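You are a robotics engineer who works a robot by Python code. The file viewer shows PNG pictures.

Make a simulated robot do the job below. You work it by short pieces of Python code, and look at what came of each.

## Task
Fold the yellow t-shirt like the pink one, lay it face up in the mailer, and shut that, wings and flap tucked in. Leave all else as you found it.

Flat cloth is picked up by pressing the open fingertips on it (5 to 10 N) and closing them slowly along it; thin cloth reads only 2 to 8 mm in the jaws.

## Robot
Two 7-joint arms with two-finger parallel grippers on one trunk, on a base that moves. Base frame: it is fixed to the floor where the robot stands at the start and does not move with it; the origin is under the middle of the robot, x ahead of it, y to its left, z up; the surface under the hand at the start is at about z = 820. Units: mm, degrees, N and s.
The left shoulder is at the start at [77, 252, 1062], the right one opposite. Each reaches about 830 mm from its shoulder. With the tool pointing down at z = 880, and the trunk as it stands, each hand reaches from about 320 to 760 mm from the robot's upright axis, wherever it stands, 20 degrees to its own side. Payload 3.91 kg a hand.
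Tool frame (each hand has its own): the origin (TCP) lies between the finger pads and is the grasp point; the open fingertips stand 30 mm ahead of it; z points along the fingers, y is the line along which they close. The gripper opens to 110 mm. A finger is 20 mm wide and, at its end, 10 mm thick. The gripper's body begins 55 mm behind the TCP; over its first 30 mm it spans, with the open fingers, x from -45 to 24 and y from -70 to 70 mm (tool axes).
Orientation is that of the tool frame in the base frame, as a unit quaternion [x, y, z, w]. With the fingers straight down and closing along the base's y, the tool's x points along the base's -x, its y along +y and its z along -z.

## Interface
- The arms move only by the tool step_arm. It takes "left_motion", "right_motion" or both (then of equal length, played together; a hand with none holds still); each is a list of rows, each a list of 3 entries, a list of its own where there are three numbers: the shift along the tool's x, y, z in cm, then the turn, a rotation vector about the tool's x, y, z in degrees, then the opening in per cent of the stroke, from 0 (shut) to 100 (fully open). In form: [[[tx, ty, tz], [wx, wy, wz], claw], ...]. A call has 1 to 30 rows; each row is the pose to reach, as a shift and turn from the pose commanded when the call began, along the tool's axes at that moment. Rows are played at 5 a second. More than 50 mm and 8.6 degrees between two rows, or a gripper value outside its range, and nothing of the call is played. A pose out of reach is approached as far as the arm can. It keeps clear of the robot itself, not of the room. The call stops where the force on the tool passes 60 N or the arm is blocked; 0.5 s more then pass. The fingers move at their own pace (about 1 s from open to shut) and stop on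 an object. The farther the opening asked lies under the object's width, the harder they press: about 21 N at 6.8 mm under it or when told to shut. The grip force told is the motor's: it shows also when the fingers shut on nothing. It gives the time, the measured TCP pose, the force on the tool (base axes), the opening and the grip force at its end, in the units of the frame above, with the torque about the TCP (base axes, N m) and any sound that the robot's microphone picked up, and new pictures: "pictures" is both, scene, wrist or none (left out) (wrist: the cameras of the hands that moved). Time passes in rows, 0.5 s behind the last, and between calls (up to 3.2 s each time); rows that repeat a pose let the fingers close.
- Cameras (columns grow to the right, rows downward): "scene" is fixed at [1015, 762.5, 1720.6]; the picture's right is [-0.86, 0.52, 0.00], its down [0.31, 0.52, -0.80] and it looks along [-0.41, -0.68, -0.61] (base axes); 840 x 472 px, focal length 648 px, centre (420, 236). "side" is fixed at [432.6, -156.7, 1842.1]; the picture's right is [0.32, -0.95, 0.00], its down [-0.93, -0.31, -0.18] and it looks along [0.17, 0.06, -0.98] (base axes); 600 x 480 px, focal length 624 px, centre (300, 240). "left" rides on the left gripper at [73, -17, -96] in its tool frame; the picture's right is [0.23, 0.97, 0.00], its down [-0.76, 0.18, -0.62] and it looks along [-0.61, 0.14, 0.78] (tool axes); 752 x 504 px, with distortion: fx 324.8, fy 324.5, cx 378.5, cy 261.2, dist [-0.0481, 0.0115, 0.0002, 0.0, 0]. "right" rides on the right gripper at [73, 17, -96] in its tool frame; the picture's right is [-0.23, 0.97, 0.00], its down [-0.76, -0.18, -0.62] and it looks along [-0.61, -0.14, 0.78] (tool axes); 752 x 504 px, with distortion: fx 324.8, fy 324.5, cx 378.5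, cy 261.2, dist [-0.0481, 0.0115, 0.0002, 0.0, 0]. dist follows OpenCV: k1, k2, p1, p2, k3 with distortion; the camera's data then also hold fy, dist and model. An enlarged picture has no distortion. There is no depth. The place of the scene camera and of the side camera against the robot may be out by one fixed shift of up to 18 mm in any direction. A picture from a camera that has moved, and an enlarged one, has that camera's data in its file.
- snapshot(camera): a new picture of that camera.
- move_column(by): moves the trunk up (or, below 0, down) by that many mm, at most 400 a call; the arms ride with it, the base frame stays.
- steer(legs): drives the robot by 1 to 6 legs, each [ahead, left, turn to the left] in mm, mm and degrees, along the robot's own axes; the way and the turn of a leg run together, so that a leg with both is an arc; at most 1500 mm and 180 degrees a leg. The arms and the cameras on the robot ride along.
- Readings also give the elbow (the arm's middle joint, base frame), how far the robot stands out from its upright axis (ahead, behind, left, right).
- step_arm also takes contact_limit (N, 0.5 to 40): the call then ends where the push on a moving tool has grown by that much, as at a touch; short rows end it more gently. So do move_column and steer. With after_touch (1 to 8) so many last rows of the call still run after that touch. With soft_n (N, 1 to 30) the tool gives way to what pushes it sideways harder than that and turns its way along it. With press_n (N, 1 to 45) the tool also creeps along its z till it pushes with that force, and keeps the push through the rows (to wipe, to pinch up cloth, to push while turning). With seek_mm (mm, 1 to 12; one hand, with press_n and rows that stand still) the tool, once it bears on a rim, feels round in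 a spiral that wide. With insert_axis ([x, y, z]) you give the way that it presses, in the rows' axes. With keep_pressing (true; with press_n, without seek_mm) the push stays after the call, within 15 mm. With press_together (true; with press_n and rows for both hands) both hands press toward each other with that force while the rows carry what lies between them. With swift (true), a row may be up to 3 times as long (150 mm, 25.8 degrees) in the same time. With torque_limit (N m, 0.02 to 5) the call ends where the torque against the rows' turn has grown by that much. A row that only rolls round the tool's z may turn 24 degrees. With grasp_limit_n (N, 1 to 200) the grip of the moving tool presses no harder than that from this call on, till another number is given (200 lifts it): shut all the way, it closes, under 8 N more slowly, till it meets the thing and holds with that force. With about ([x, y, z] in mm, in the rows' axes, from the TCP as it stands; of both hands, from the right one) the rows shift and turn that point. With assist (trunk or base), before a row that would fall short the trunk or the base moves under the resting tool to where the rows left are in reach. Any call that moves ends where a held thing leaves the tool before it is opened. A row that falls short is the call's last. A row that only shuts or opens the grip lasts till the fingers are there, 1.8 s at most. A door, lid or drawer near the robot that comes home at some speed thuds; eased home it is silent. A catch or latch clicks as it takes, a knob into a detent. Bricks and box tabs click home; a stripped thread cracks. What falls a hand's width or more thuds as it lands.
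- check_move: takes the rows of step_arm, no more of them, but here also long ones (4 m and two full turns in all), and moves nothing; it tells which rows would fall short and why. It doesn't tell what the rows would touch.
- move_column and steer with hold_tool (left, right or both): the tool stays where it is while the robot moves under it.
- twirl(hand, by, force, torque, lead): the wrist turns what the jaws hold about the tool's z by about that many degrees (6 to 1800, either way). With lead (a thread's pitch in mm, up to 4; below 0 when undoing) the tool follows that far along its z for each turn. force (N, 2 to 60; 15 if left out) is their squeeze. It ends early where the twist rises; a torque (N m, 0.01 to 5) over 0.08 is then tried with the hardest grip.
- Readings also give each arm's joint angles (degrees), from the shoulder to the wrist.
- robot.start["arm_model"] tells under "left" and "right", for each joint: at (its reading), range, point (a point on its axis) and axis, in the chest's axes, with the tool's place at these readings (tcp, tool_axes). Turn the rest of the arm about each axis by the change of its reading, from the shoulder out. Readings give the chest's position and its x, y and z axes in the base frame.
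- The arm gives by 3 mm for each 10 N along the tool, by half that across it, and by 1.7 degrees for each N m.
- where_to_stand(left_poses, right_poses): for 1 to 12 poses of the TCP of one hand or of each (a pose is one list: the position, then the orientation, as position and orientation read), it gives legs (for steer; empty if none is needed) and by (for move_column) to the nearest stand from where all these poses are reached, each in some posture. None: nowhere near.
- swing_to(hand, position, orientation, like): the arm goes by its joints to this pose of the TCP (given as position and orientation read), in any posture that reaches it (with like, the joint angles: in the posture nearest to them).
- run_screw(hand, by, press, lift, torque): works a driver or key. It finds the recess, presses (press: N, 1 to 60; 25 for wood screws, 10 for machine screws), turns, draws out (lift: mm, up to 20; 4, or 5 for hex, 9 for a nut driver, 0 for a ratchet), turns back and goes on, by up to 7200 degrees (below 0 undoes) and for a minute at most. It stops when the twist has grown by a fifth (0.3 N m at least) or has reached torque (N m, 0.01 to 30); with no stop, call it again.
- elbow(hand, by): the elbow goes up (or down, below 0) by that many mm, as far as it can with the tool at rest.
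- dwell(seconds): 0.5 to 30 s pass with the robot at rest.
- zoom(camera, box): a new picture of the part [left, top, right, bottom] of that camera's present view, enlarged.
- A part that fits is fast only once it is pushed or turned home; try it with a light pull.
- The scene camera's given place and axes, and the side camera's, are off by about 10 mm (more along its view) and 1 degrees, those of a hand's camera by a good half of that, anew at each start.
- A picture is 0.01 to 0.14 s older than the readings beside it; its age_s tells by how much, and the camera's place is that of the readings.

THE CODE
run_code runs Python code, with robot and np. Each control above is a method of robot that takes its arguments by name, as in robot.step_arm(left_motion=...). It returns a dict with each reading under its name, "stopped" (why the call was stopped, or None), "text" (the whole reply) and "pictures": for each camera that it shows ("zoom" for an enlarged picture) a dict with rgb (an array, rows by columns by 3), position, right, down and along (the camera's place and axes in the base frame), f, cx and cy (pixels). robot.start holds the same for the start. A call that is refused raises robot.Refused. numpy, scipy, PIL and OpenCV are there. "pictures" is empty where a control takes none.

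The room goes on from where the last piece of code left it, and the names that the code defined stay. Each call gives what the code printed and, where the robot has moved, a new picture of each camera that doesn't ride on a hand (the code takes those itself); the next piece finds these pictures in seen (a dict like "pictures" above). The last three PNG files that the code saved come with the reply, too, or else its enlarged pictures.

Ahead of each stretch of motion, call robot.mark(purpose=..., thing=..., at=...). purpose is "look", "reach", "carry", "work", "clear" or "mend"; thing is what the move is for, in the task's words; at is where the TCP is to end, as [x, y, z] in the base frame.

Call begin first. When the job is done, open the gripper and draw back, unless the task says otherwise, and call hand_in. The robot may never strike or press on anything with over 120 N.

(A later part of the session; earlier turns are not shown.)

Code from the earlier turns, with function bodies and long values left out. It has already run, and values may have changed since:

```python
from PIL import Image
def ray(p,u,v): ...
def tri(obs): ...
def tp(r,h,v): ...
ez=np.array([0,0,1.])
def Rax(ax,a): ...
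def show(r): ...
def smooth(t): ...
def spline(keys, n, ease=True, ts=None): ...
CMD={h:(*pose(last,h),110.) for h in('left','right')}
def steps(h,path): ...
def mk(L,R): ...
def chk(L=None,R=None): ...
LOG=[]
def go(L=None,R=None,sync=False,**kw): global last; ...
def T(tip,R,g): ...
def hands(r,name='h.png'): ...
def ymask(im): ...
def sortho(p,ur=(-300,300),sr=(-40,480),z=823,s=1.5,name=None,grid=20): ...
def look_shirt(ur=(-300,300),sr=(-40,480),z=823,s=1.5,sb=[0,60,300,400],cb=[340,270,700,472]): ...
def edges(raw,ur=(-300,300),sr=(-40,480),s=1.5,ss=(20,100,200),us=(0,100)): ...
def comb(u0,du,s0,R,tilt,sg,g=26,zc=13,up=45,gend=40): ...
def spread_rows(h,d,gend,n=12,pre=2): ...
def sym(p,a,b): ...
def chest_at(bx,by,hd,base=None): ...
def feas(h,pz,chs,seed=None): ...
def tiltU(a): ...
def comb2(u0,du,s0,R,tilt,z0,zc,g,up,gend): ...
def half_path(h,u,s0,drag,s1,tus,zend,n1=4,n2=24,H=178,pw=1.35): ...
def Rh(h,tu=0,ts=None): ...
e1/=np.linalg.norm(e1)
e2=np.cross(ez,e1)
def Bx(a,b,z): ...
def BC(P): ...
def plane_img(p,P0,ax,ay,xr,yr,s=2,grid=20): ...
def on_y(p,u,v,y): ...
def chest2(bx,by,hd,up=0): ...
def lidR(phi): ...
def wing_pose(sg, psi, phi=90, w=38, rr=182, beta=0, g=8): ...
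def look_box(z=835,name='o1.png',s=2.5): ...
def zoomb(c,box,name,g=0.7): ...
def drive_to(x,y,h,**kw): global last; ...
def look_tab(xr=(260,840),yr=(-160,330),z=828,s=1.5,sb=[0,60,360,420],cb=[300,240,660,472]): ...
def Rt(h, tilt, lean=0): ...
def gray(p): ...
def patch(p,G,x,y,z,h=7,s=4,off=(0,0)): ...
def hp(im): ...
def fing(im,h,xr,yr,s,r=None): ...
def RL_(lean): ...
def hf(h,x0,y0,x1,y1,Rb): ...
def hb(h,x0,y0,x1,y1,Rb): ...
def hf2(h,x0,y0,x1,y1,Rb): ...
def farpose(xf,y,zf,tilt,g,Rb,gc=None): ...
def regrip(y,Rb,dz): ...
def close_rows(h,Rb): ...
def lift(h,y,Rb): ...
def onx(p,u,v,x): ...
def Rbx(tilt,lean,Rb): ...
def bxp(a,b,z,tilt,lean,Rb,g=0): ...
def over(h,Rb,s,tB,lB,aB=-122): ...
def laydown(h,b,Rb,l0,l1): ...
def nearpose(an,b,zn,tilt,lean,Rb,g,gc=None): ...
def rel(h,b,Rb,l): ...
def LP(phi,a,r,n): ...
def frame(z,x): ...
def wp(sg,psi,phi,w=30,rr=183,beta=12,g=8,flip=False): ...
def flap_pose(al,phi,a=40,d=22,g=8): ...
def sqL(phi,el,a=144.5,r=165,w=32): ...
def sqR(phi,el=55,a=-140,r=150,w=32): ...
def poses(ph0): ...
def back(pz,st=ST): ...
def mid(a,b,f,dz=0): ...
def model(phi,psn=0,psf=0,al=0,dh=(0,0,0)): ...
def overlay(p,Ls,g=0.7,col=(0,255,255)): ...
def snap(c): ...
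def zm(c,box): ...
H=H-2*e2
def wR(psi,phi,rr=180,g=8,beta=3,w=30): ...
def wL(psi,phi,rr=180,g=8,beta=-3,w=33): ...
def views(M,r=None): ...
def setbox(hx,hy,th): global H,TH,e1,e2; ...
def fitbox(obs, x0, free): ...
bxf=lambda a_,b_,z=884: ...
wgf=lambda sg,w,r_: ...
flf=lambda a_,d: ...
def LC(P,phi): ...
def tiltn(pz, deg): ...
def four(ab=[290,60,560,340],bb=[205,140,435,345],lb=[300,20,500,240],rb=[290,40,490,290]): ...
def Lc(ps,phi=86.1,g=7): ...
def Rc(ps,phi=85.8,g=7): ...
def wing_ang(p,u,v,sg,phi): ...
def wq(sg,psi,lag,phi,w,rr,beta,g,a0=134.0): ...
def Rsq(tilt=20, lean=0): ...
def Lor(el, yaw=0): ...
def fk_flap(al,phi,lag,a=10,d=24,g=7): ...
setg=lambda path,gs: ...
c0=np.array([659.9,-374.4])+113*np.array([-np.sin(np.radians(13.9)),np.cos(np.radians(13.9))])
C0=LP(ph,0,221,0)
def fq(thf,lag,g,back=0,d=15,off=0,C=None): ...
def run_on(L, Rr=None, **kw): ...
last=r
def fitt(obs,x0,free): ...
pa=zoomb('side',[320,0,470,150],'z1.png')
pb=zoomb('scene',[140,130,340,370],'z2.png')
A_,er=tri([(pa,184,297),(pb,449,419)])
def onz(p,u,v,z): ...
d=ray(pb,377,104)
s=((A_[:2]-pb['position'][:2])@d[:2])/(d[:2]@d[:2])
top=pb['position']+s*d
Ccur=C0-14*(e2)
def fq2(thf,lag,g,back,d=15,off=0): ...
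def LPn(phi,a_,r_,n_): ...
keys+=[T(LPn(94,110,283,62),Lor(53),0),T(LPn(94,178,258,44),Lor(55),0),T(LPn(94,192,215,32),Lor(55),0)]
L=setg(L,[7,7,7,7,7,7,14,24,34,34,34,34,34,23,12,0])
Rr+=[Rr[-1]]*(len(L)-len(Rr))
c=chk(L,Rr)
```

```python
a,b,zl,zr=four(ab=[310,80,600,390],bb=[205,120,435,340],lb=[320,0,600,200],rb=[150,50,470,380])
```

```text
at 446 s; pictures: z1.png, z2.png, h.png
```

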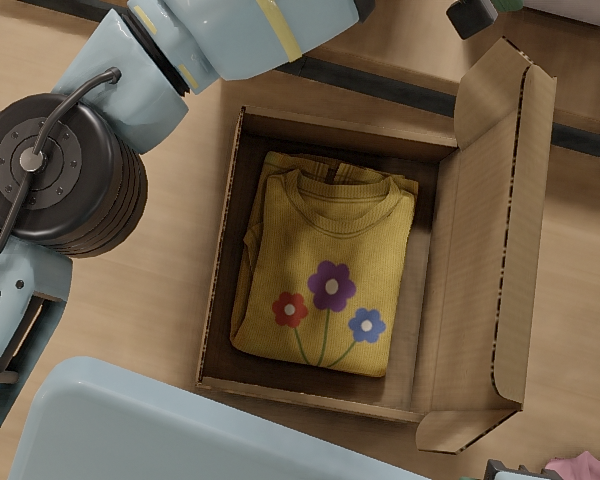

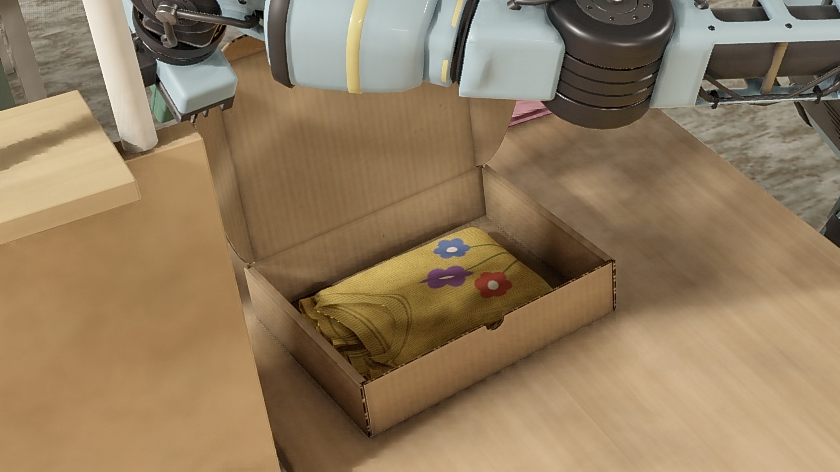

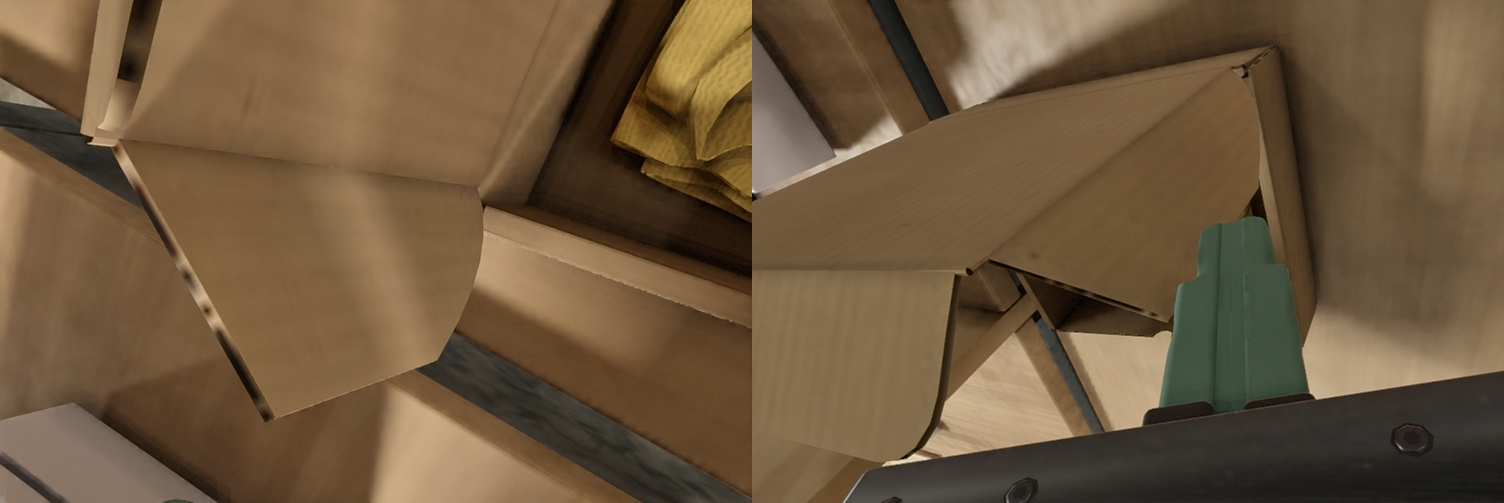

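```python
obs=[(b,364,383,bxf(145,225)),(b,613,260,bxf(-145,225)),(b,482,166,bxf(-136,2)),(b,252,263,bxf(136,2)),(a,244,106,bxf(145,225)),(a,198,387,bxf(-145,225)),
(a,503,37,wgf(1,54,196)),(a,456,453,wgf(-1,54,196)),(a,556,77,flf(133,0)),(a,523,406,flf(-133,0)),(a,497,386,flf(-106,58)),
(zl,116,143,wgf(1,0,214)),(zl,270,419,wgf(1,54,196)),(zl,438,361,wgf(1,54,92)),(zl,480,187,bxf(133,1)),
(zr,238,262,wgf(-1,0,214)),(zr,418,320,wgf(-1,54,196)),(zr,205,273,flf(-128,0)),(zr,481,69,bxf(-134,0)),(zr,303,330,bxf(136,223))]
P=fitbox(obs,[H[0],H[1]+25,TH,94,46,44,45],['hx','hy','th','phi','psf','psn','al']); ph=P['phi']
M=model(ph,P['psn'],P['psf'],P['al'])
Image.fromarray(np.hstack([overlay(zl,M),overlay(zr,M)])).save('h.png')
for h in('left','right'): print(h,LC(tp(last,h,[0,0,30]),ph).round(1))
print('centre shift',Bx(0,113,0)[:2]-c0)
```

```text
{'hx': 648.6, 'hy': -398.6, 'th': 8.6, 'phi': 90.9, 'psn': 43.8, 'psf': 42.3, 'al': 39.5} [ 2.8  2.4  1.5  2.7  0.9  1.7  2.4  2.   1.2  4.8 15.2  4.1  2.   2.3
  2.8  1.8  2.2  1.1  2.3  0.4]
left [196.  215.8  40.8]
right [-194.5  180.2   18.7]
centre shift [ -0.93011556 -22.19510257]
at 446 s; pictures: h.png
```

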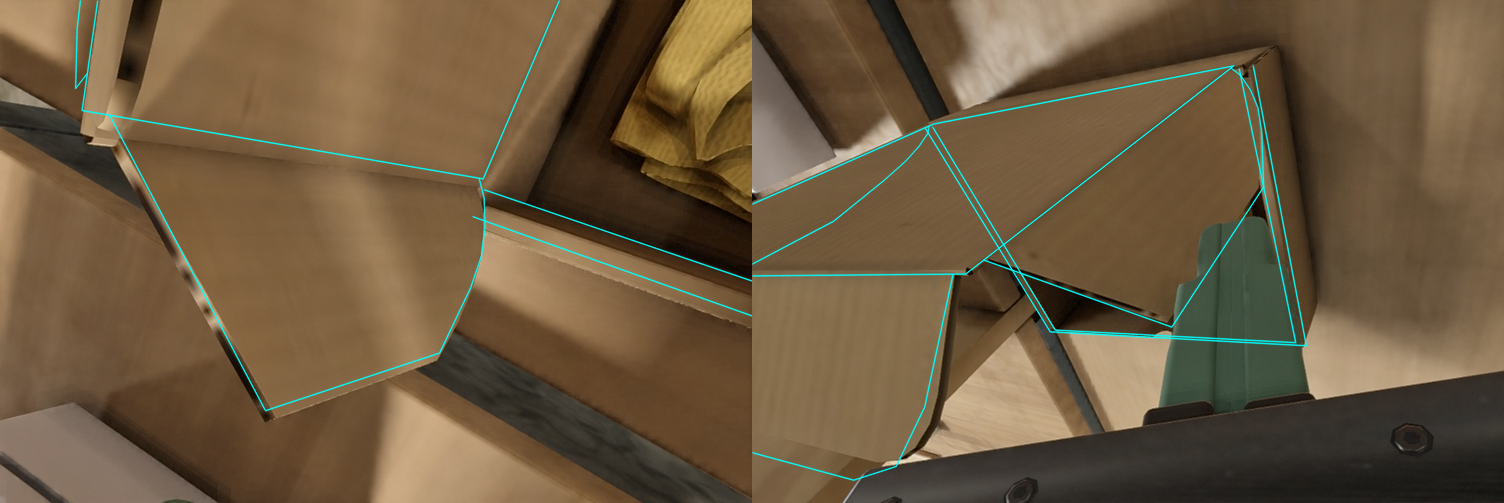

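```python
SL=lambda phi,a_=143.5,r_=181,n_=35,yaw=4:T(LP(phi,a_,r_,n_),Lor(55,yaw),0)
SR=lambda phi,a_=-141.5,r_=175,n_=33:T(LP(phi,a_,r_,n_)+10*e2,Rsq(20),0)
kL=[CMD['left'],SL(ph,189,190,26,0),SL(ph,172,187,31,1),SL(ph-1,155,186,34.5,3),SL(ph-4,145,185,35),SL(80,143.5,184),SL(71,143.5,182),SL(62)]
kR=[CMD['right'],SR(ph,-187,181,23),SR(ph,-170,180,29),SR(ph-1,-153,179,32.5),SR(ph-4,-143,178),SR(80,-141.5,177),SR(71,-141.5,176),SR(62)]
ts=[0,3,5.5,8,10.5,13,16,20]
L=spline(kL,20,ease=False,ts=ts); Rr=spline(kR,20,ease=False,ts=ts)
print(steps('left',L),steps('right',Rr))
def wrist_clear(path):
    o=[]
    for p,Rm,g in path:
        m=1e9
        for back,rad in((70,50),(130,42),(190,55)):
            c=p-Rm.apply([0,0,back]); d=np.array([max(855-c[0],0),max(-140-c[1],c[1]+106,0),max(c[2]-1205,0)]); m=min(m,np.linalg.norm(d)-rad)
        o.append(round(m))
    return o
print(wrist_clear(L), wrist_clear([SL(p_) for p_ in(55,45,35,25,18)]))
c=chk(L,Rr)
if 'every row' in c['text']:
    robot.mark(purpose='work',thing='wings and lid of the mailer',at=[float(x) for x in L[-1][0]])
    r=go(L,Rr)
    M=model(62,90,90,40); pl,pr,a,b=views(M)
```

```text
(np.float64(14.25180845417644), np.float64(0.8000000000000007)) (np.float64(9.874244386938472), np.float64(0.04648585594837496))
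[50, 50, 50, 51, 52, 53, 54, 54, 54, 53, 51, 46, 41, 37, 33, 31, 30, 30, 30, 30] [33, 36, 41, 43, 43]
CHK every row is in reach
left [ 772.6 -245.2 1049.4] [-0.061  0.951 -0.302 -0.01 ] F [2.0, -0.4, 0.4] T [0.0, -0.07, 0.05] w 0.0 g 16.0 q [113.  32. -79.  71. 107. -71.  57.] el [ 556.   84. 1158.]
right [ 482.7 -302.7 1051.8] [ 0.746 -0.643  0.112 -0.128] F [-2.2, 0.1, 2.9] T [0.02, 0.0, -0.03] w 0.2 g 16.7 q [138.  15. -96. 125.  89. -77.   0.] el [ 411. -614. 1288.]
t 450.8 stopped None base [124.8, -239.1, -12.3] chest [161.8, -243.3, 1169.0] [0.8901, -0.1936, -0.4126] trunk [-423.0, 91.0] out [676.0, 281.0, 476.0, 375.0]
  | left joints allow a turn about the tool's z of: [230.0, -120.0] / right joints allow a turn about the tool's z of: [170.0, -170.0]
  err left [-0.2  0.2 -2.5] 0.1
  err right [ 2.2 -1.4  0.6] 0.4
at 451 s; pictures: scene, side, h.png, z1.png
```

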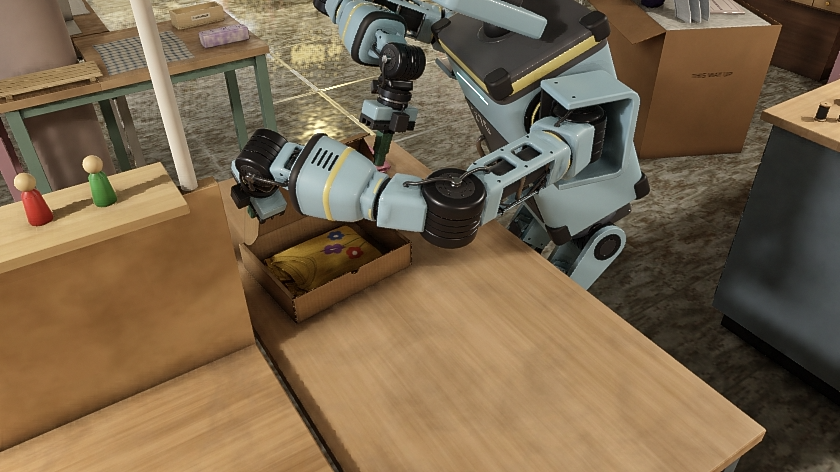

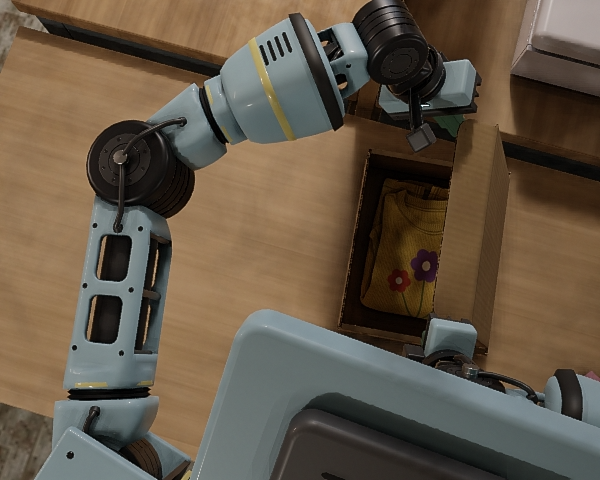

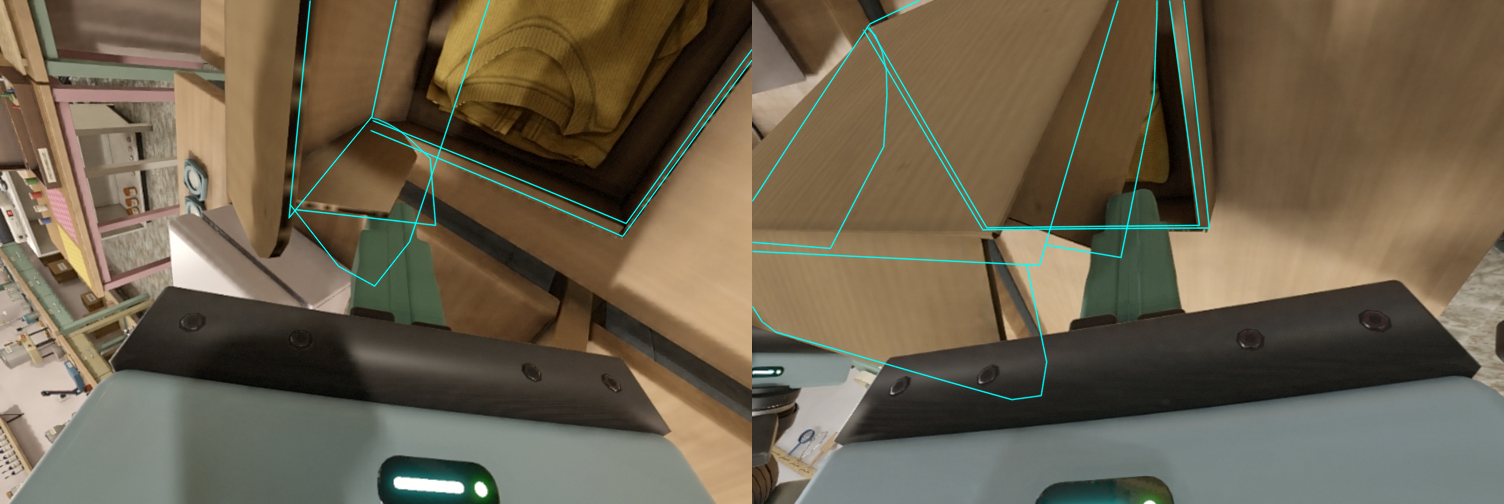

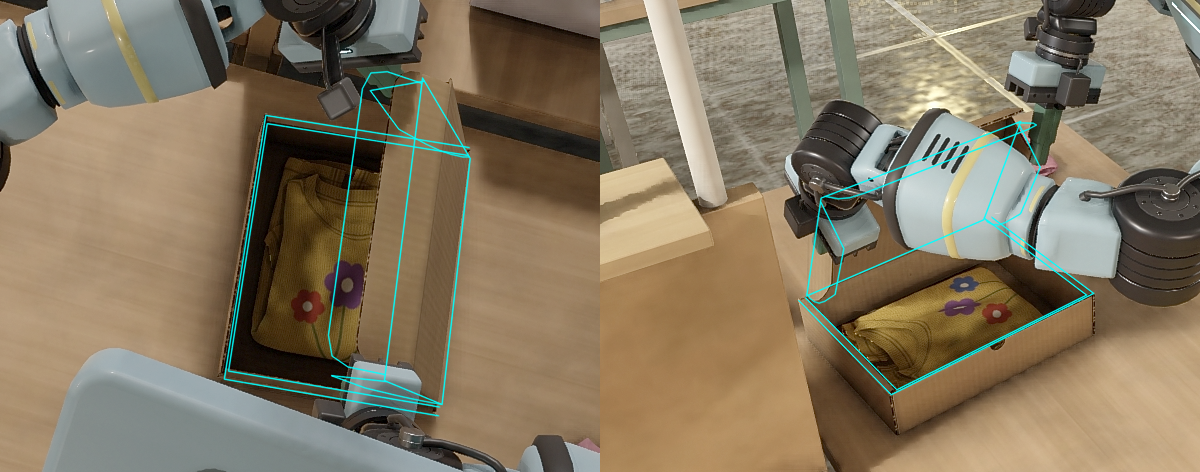

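```python
a,b,zl,zr=four(ab=[380,90,540,380],bb=[205,120,435,340],lb=[270,90,470,280],rb=[220,0,480,290])
```

```text
at 451 s; pictures: z1.png, z2.png, h.png
```

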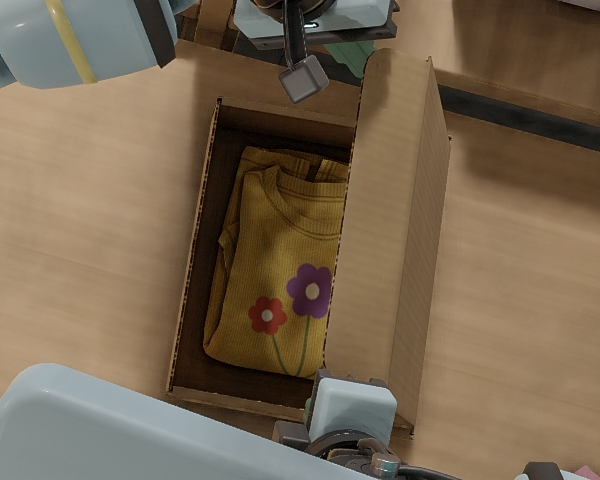

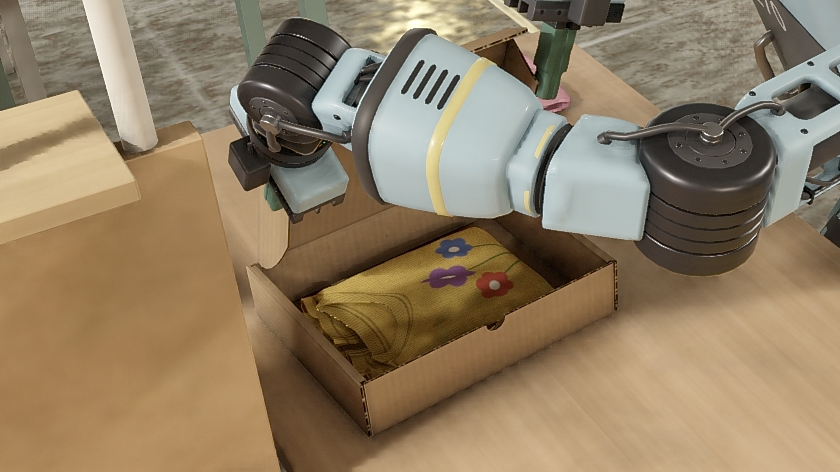

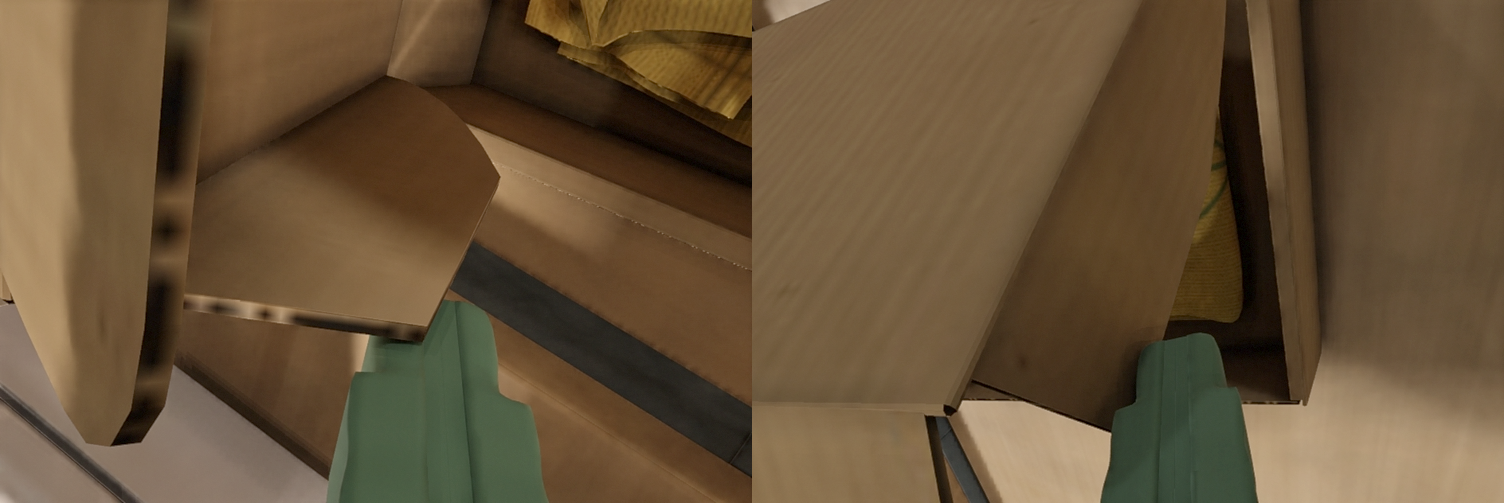

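```python
obs=[(b,364,383,bxf(145,225)),(b,614,260,bxf(-145,225)),(a,219,98,bxf(145,225)),(a,168,398,bxf(-145,225)),(a,451,137,bxf(145,0)),(a,412,437,bxf(-145,0)),
(a,431,58,flf(133,0)),(b,527,29,flf(-133,0)),
(zl,424,334,wgf(1,54,196)),(zl,499,177,wgf(1,54,92)),(zl,388,76,bxf(133,1)),(zl,6,301,flf(133,0)),(b,289,247,wgf(1,54,92)),
(zr,222,382,wgf(-1,0,214)),(zr,183,416,flf(-128,0)),(zr,553,404,bxf(-145,225))]
P=fitbox(obs,[H[0],H[1],TH,68,95,82,40],['hx','hy','th','phi','psf']); ph=P['phi']
print('near wing',wing_ang(zr,358,430,-1,ph),'far',wing_ang(zl,400,331,1,ph),wing_ang(zl,200,302,1,ph))
for h in('left','right'): print(h,LC(tp(last,h,[0,0,30]),ph).round(1), 'cmd',LC(CMD[h][0]+CMD[h][1].apply([0,0,30]),ph).round(1))
for psn in(90,):
    M=model(ph,psn,P['psf'],40)
Image.fromarray(np.hstack([overlay(zl,M),overlay(zr,M)])).save('h.png')
```

```text
{'hx': 645.5, 'hy': -396.7, 'th': 7.7, 'phi': 67.7, 'psn': 95.0, 'psf': 89.9, 'al': 40.0} [ 3.2  3.8  0.7  1.5  1.4  4.6  3.7 11.4  0.7  0.9  3.4  2.3  2.2  0.7
  1.1  2.4]
near wing (np.float64(82.25205589740298), np.float64(33.68356944578305)) far (np.float64(89.72210140560227), np.float64(49.67853008191642)) (np.float64(86.84619985543819), np.float64(21.201574092800126))
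left [144.5 174.3  53.7] cmd [144.7 176.5  52.6]
right [-138.6  172.8   53.6] cmd [-140.4  173.    55.5]
at 451 s; pictures: h.png
```

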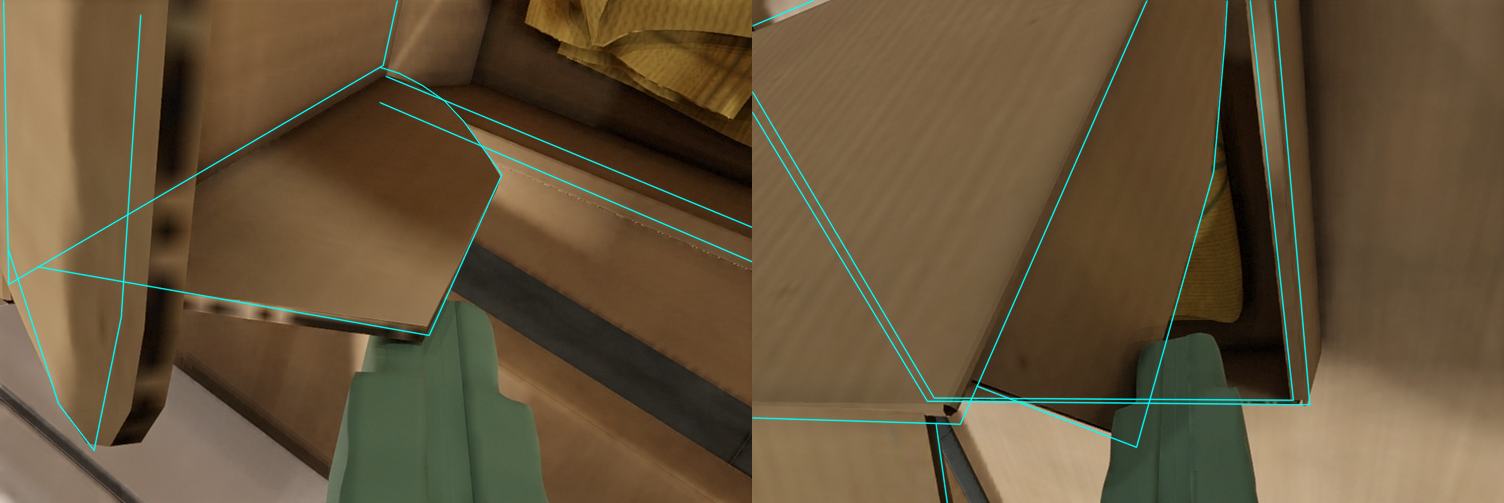

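```python
r=robot.dwell(seconds=1.0); show(r); last=r
for h in('left','right'):
    F=np.array(r[h+'_force']); print(h,'a,r,n',(lidR(ph).inv().apply(F)@np.stack([e1,ez,e2],1)).round(2))
zl2=zm('left',[270,90,470,280]); zr2=zm('right',[220,0,480,290])
g_=lambda z:(255*(z['rgb']/255.)**0.7).astype('u1')
Image.fromarray(np.hstack([g_(zl2),g_(zr2)])).save('h.png')
print([ (k,v) for k,v in r.items() if 'force' in k])
```

```text
left [ 772.7 -245.3 1049.6] [-0.061  0.951 -0.302 -0.01 ] F [1.2, -0.2, -0.1] T [-0.01, -0.04, 0.05] w 0.0 g 16.5 q [113.  32. -79.  71. 107. -71.  57.] el [ 553.   79. 1159.]
right [ 482.7 -303.  1051.5] [ 0.746 -0.643  0.112 -0.128] F [-2.0, -0.3, 2.6] T [-0.01, 0.02, -0.02] w 0.2 g 16.1 q [138.  15. -96. 125.  89. -77.  -0.] el [ 411. -614. 1288.]
t 451.8 stopped None base [124.8, -239.1, -12.3] chest [161.9, -243.3, 1169.0] [0.8901, -0.1935, -0.4127] trunk [-423.0, 91.0] out [676.0, 281.0, 475.0, 376.0]
left a,r,n [ 1.16 -0.23 -0.3 ]
right a,r,n [-2.02  2.4  -1.01]
[('left_force', [1.2, -0.2, -0.1]), ('left_mean force', [2.14, 0.43, 0.08]), ('left_gripper_force', 16.5), ('right_force', [-2.0, -0.3, 2.6]), ('right_mean force', [-2.25, -0.49, 2.09]), ('right_gripper_force', 16.1)]
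at 452 s; pictures: scene, side, h.png
```

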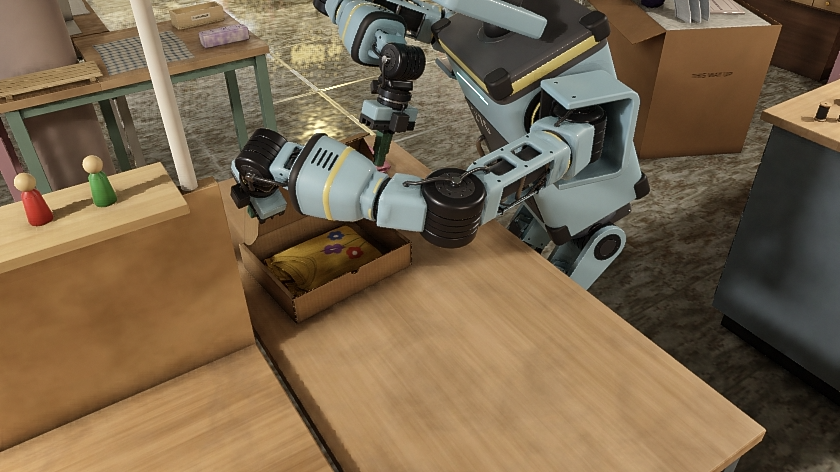

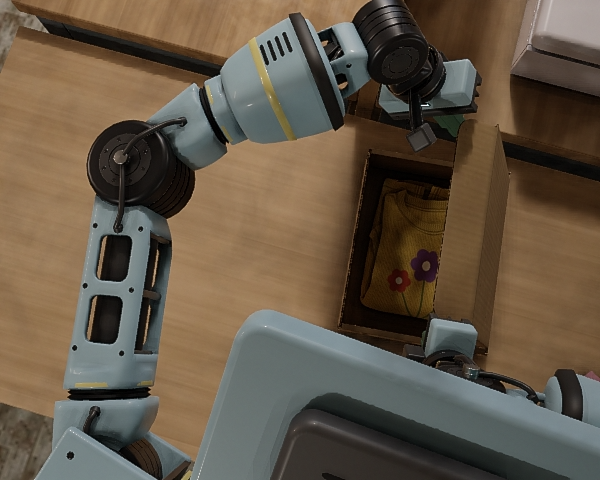

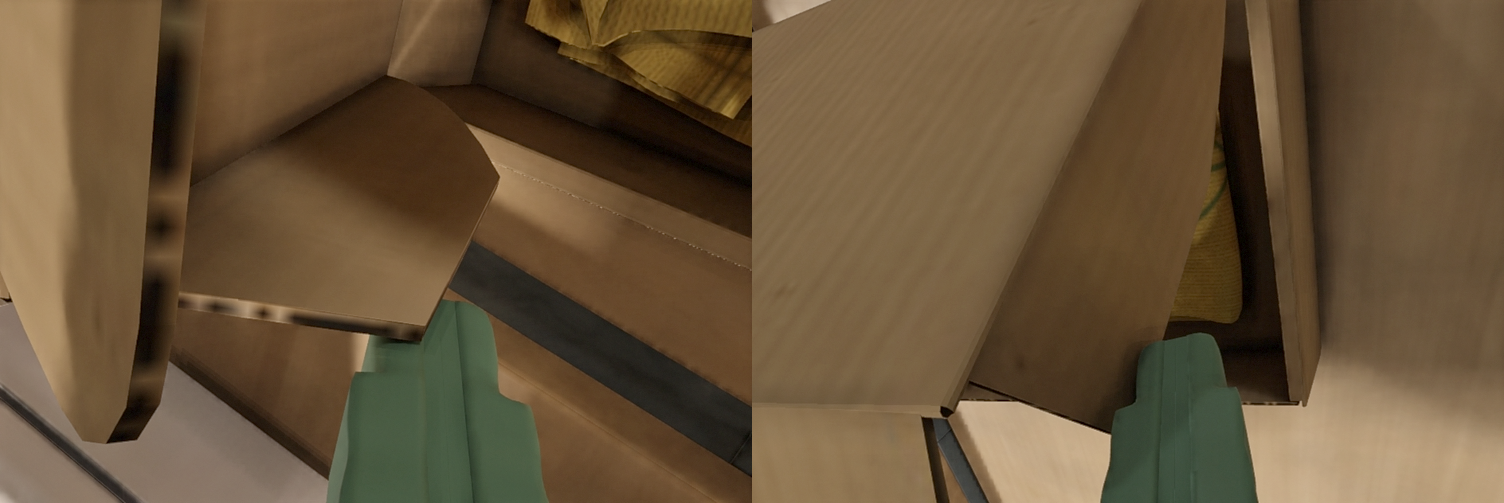

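```python
def arc_path(h,piv_rn,phis,follow,da=0):
    p,Rm,g=CMD[h]; a_=LC(p+Rm.apply([0,0,30]),ph)[0]; c0_=LP(ph,a_,*piv_rn); out=[]
    for f_,fo in zip(phis,follow):
        c=LP(f_,a_,*piv_rn); Rd=Rax(e1,-fo); out.append((c+Rd.apply(p-c0_),Rd*Rm,g))
    return out
n=13; t=np.arange(1,n+1)/n; t=0.55*t+0.45*smooth(t); phis=ph+(24-ph)*t
L=arc_path('left',(191,50),phis,np.interp(t,[0,0.45,1],[0,11,14])); Rr=arc_path('right',(171,47),phis,np.interp(t,[0,0.45,1],[0,9,10]))
print(steps('left',L),steps('right',Rr),wrist_clear(L))
for pth in(L,Rr): print(BC(pth[-1][0]+pth[-1][1].apply([0,0,30])).round(1))
c=chk(L,Rr)
if 'every row' in c['text']:
    robot.mark(purpose='work',thing='wings and lid of the mailer',at=[float(x) for x in L[-1][0]])
    r=go(L,Rr,contact_limit=None) if False else go(L,Rr)
    M=model(24,90,90,40); pl,pr,a,b=views(M)
```

```text
(np.float64(14.651149554525961), np.float64(2.215123469561346)) (np.float64(13.340720079120393), np.float64(1.8046095915918354)) [32, 33, 35, 38, 41, 41, 42, 43, 44, 45, 45, 45, 46]
[144.7 188.3 902.8]
[-140.4  183.5  907.8]
CHK every row is in reach
left [ 761.2 -168.1  922.2] [-0.054  0.908 -0.415 -0.005] F [2.9, 1.5, 1.6] T [-0.07, 0.08, -0.05] w 0.0 g 16.3 q [ 92.  46. -73.  78. 115. -55.  35.] el [ 511.  164. 1072.]
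right [ 470.7 -232.   936.3] [ 0.754 -0.629  0.175 -0.072] F [-2.9, -0.5, 0.6] T [0.0, 0.01, -0.05] w 0.2 g 16.3 q [ 130.   -8. -109.  114.   78.  -78.   12.] el [ 452. -486. 1239.]
t 454.8 stopped None base [124.8, -239.1, -12.3] chest [162.0, -243.3, 1168.5] [0.8897, -0.1935, -0.4134] trunk [-423.0, 91.0] out [645.0, 281.0, 544.0, 314.0]
  | left joints allow a turn about the tool's z of: [210.0, -160.0] / right joints allow a turn about the tool's z of: [170.0, -110.0]
  err left [-1.1 -0.1 -0.2] 0.3
  err right [-0.2 -1.6  0.7] 0.4
at 455 s; pictures: scene, side, h.png, z1.png
```

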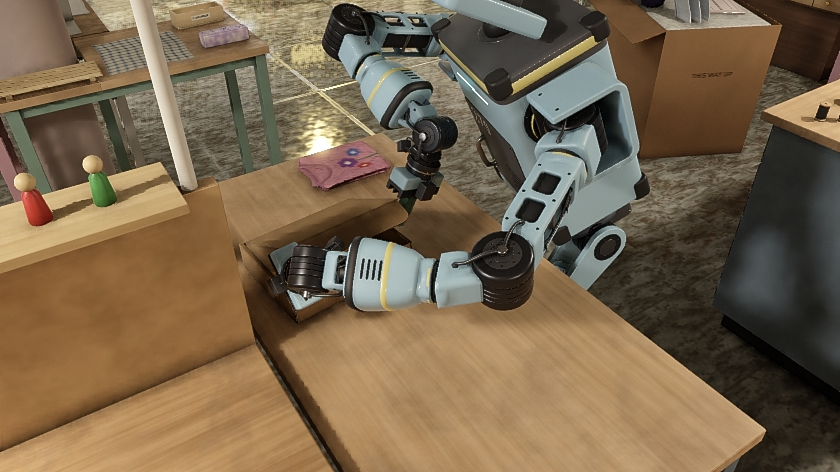

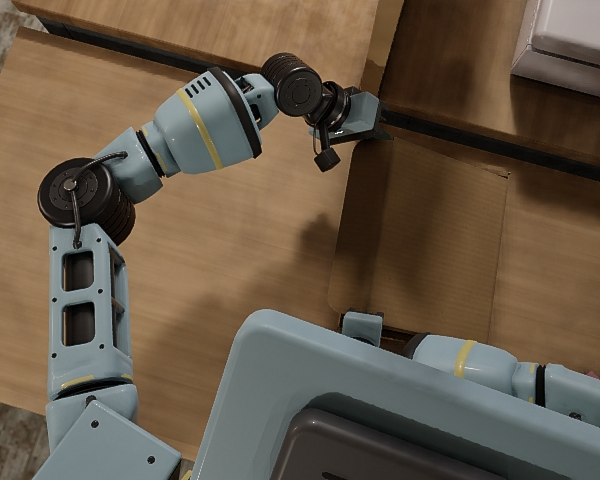

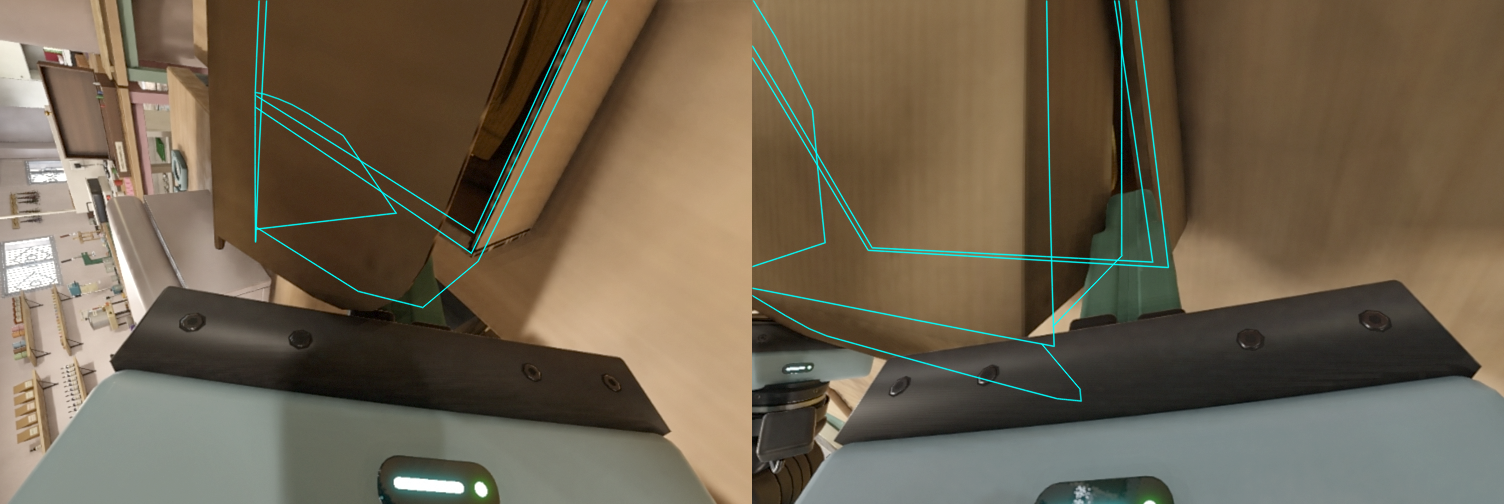

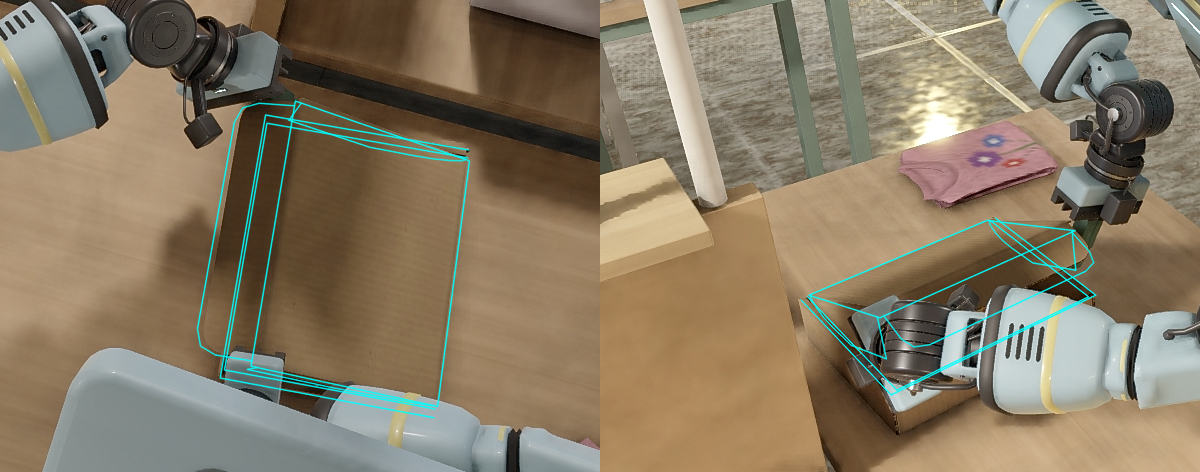

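```python
a,b,zl,zr=four(ab=[320,110,530,350],bb=[225,180,435,335],lb=[180,0,620,330],rb=[230,0,480,350])
z3=zoomb('side',[370,120,520,200],'z3.png'); z4=zoomb('scene',[230,225,320,325],'z4.png')
Image.fromarray(np.hstack([np.array(Image.open('z3.png'))[:472],np.array(Image.open('z4.png'))[:472,150:690]])).save('z1b.png')
Image.fromarray(np.hstack([np.array(Image.open('z1.png'))[:472],np.array(Image.open('z2.png'))])).save('z2.png'); Image.open('h.png').save('h.png')
```

```text
at 455 s; pictures: z1b.png, z2.png, h.png
```

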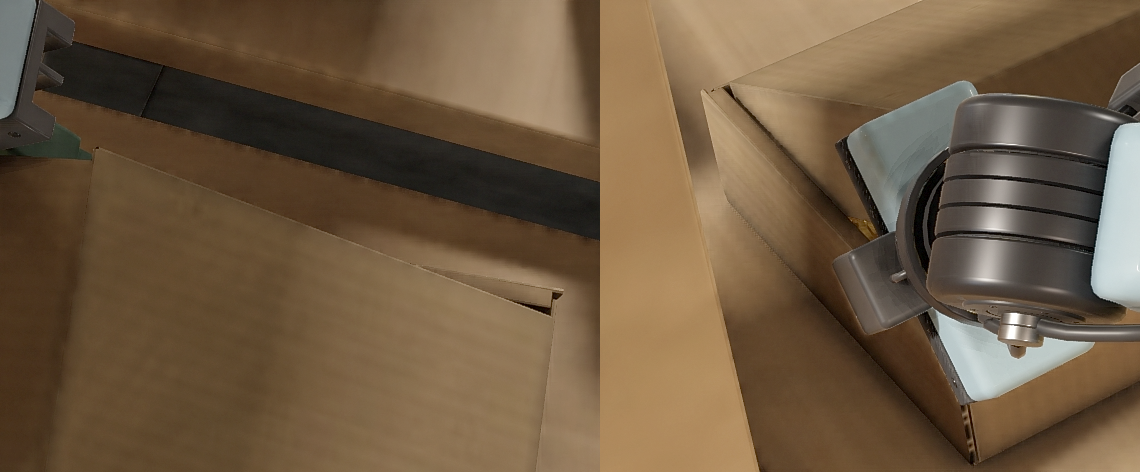

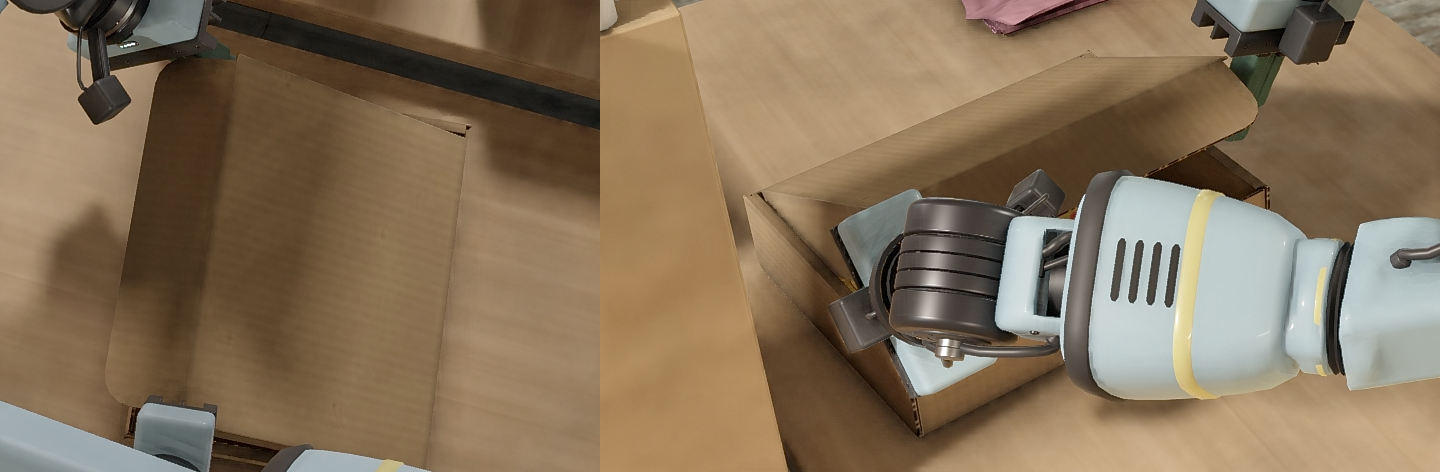

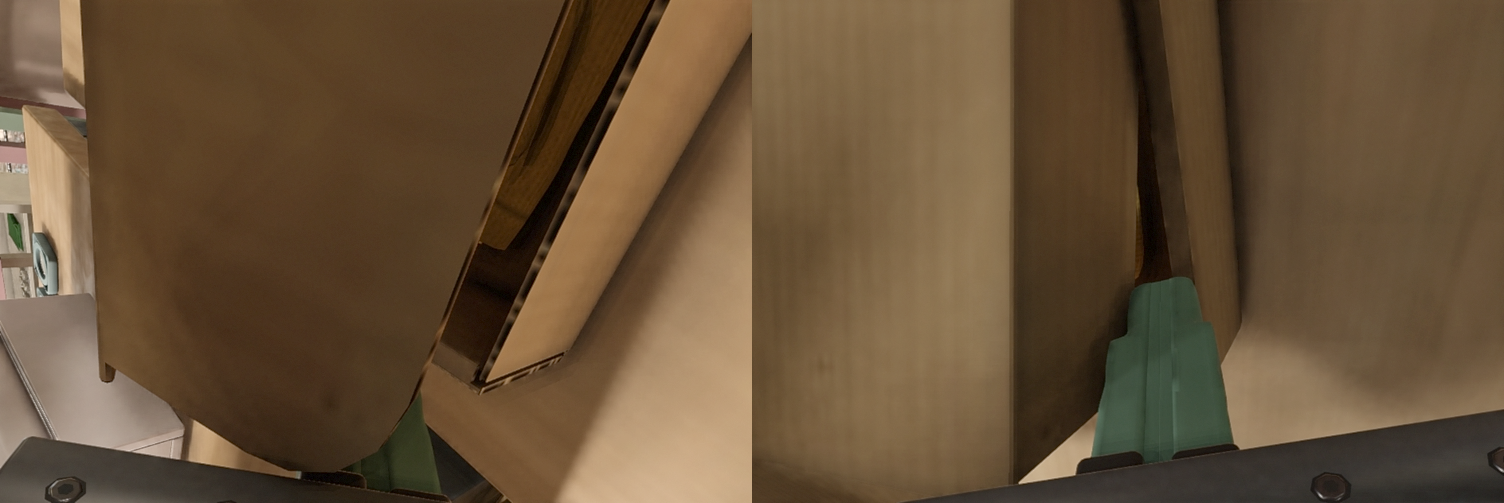

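```python
r=robot.dwell(seconds=2.0); show(r); last=r
print([(k,v) for k,v in r.items() if 'mean' in k])
obs=[(b,320,397,bxf(145,225)),(b,668,186,bxf(-145,225)),(a,469,126,bxf(145,0)),(a,127,437,bxf(-145,225)),(b,145,196,bxf(145,0)),(b,490,51,bxf(-145,0)),
(a,238,55,flf(133,0)),(b,626,58,flf(-133,0)),(zl,108,381,flf(133,0)),(zl,482,391,bxf(145,225)),(zr,262,483,wgf(-1,0,214)),(a,154,80,flf(106,58)),(a,105,375,flf(-106,58))]
P=fitbox(obs,[H[0],H[1],TH,28,90,90,40],['hx','hy','th','phi','al']); ph=P['phi']
for h in('left','right'): print(h,LC(tp(last,h,[0,0,30]),ph).round(1),BC(tp(last,h,[0,0,30])).round(1))
for i,rr_ in enumerate(LOG[-14:]): print(rr_['time_s'],rr_['left_force'],rr_['right_force'])
```

```text
left [ 761.2 -168.2  922.2] [-0.054  0.908 -0.415 -0.005] F [2.3, 1.5, 1.4] T [-0.08, 0.05, -0.05] w 0.0 g 16.4 q [ 92.  46. -73.  78. 115. -55.  36.] el [ 512.  162. 1070.]
right [ 470.2 -232.1  936.3] [ 0.754 -0.629  0.175 -0.072] F [-1.9, -1.1, -0.2] T [-0.02, 0.06, -0.03] w 0.2 g 16.3 q [ 130.   -8. -109.  114.   78.  -78.   12.] el [ 452. -486. 1239.]
t 456.8 stopped None base [124.8, -239.1, -12.3] chest [162.0, -243.2, 1168.5] [0.8897, -0.1935, -0.4135] trunk [-423.0, 91.0] out [645.0, 281.0, 544.0, 314.0]
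[('left_mean force', [2.14, 1.9, 1.48]), ('right_mean force', [-1.74, -0.64, -0.36])]
{'hx': 648.0, 'hy': -393.8, 'th': 8.4, 'phi': 27.4, 'psn': 90.0, 'psf': 90.0, 'al': 46.4} [18.8  2.6  3.8  1.4  2.1  1.6  2.9  1.9  2.4  2.5  0.8  3.6  2.4]
left [142.7 172.   68.2] [142.7 184.1 902.5]
right [-142.2  172.    61.6] [-142.2  181.1  908.4]
405.2 [1.4, -0.6, 2.1] [0.3, 1.3, 1.3]
409.7 [0.4, -0.9, 0.8] [-0.4, 0.3, 0.3]
418.2 [-0.3, -1.1, 1.0] [0.8, 0.7, 2.8]
419.1 [-0.5, -0.5, -0.1] [0.3, -1.0, 0.0]
420.8 [-0.2, -0.9, 0.0] [-0.4, -0.4, 0.1]
422.8 [0.1, -0.8, 0.0] [0.5, 0.0, -0.3]
425.3 [1.1, 0.0, 1.0] [-1.4, 0.6, 0.5]
426.5 [-1.7, -1.9, 1.0] [0.6, 0.5, 0.1]
428.8 [-2.1, -0.6, 0.8] [3.2, 0.6, -0.7]
433.4 [1.0, 0.3, -0.2] [-0.4, 0.0, 0.2]
439.3 [-0.2, 0.6, -0.7] [0.2, 0.3, 0.1]
446.3 [0.4, -0.5, -0.2] [-0.9, -0.4, 0.1]
450.8 [2.0, -0.4, 0.4] [-2.2, 0.1, 2.9]
454.8 [2.9, 1.5, 1.6] [-2.9, -0.5, 0.6]
at 457 s; pictures: scene, side
```

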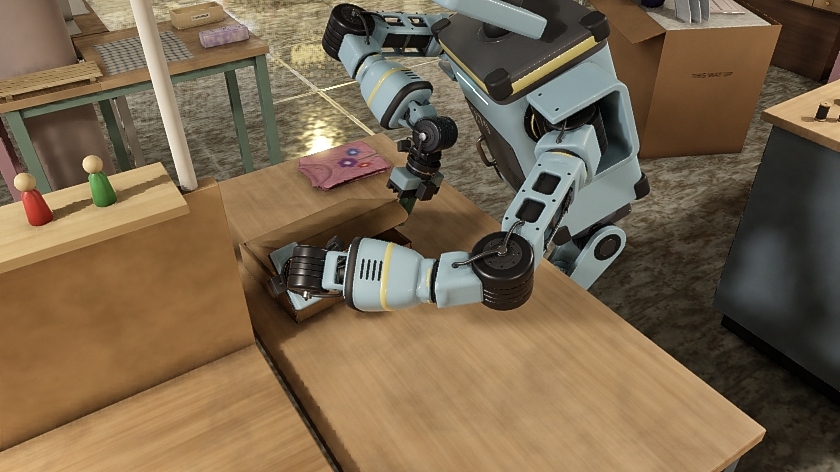

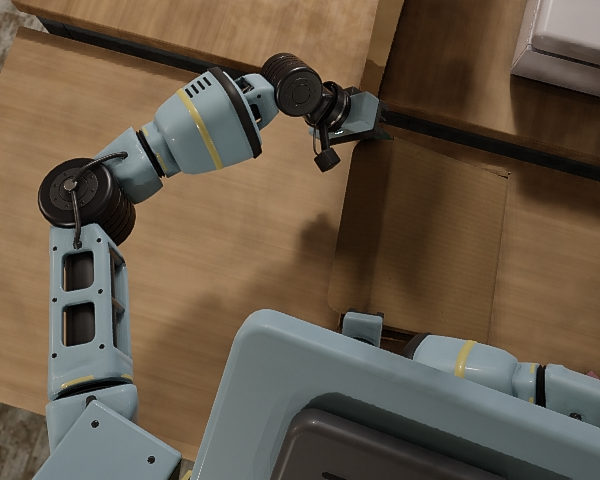

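```python
L0=arc_path('left',(191,50),[ph-1.3,ph-2.6],[0.5,1]); R0_=arc_path('right',(171,47),[ph-1.3,ph-2.6],[0.3,0.6])
tl=BC(L0[-1][0]+L0[-1][1].apply([0,0,30])); tr=BC(R0_[-1][0]+R0_[-1][1].apply([0,0,30])); print(tl.round(1),tr.round(1))
thb=10.0; e1b=np.array([np.cos(np.radians(thb)),np.sin(np.radians(thb)),0]); e2b=np.array([-e1b[1],e1b[0],0])
Rb=frame(-ez,-e2b)
kL=[L0[-1],T(Bx(tl[0]+6,tl[1]+1,tl[2]+0.5),L0[-1][1],0),T(Bx(tl[0]+11,tl[1]+16,tl[2]+14),L0[-1][1],0),T(Bx(152,250,985),Lor(52,2),0),T(Bx(112,246,1056),Lor(68),40),T(Bx(0,205,1040),Lor(85),66)]
kR=[R0_[-1],T(Bx(tr[0]-6,tr[1],tr[2]),R0_[-1][1],0),T(Bx(tr[0]-15,tr[1]-10,tr[2]+8),R0_[-1][1],0),T(Bx(-172,55,925),Rsq(14,5),0),T(Bx(-110,-32,915),Rsq(6,0),40),T(Bx(-15,-30,872),Rb,110),T(Bx(0,-19,851),Rb,110),T(Bx(0,-5,850),Rb,110)]
L=L0+spline(kL,22,ease=False,ts=[0,2,4,9,14,22]); Rr=R0_+spline(kR,22,ease=False,ts=[0,2,4,8.5,12.5,16.5,19,22])
L=setg(L,[0]*12+[16,33,50,66]); Rr=setg(Rr,[0]*14+[27,55,82,110])
print(steps('left',L),steps('right',Rr),min(wrist_clear(L)))
for x in Rr[8:]: print(BC(x[0]+x[1].apply([0,0,30])).round(0),x[2],end='; ')
c=chk(L,Rr)
```

```text
[144.  185.4 894.2] [-141.1  184.   899.8]
(np.float64(21.227869081773388), np.float64(3.224741674038083)) (np.float64(33.5663212583749), np.float64(2.3579568219860527)) 38
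[-167.   98.  922.] 0.0; [-171.   67.  925.] 0.0; [-171.   43.  925.] 0.0; [-161.   15.  923.] 0.0; [-142.  -11.  920.] 0.0; [-121.  -29.  917.] 0.0; [-98. -33. 912.] 27.0; [-71. -34. 902.] 55.0; [-43. -34. 890.] 82.0; [-21. -32. 877.] 110.0; [-11. -28. 867.] 110.0; [ -3. -24. 856.] 110.0; [ -0. -19. 851.] 110.0; [  1. -14. 850.] 110.0; [  1. -10. 850.] 110.0; [  0.  -5. 850.] 110.0; CHK every row is in reach
at 457 s; pictures: scene, side
```

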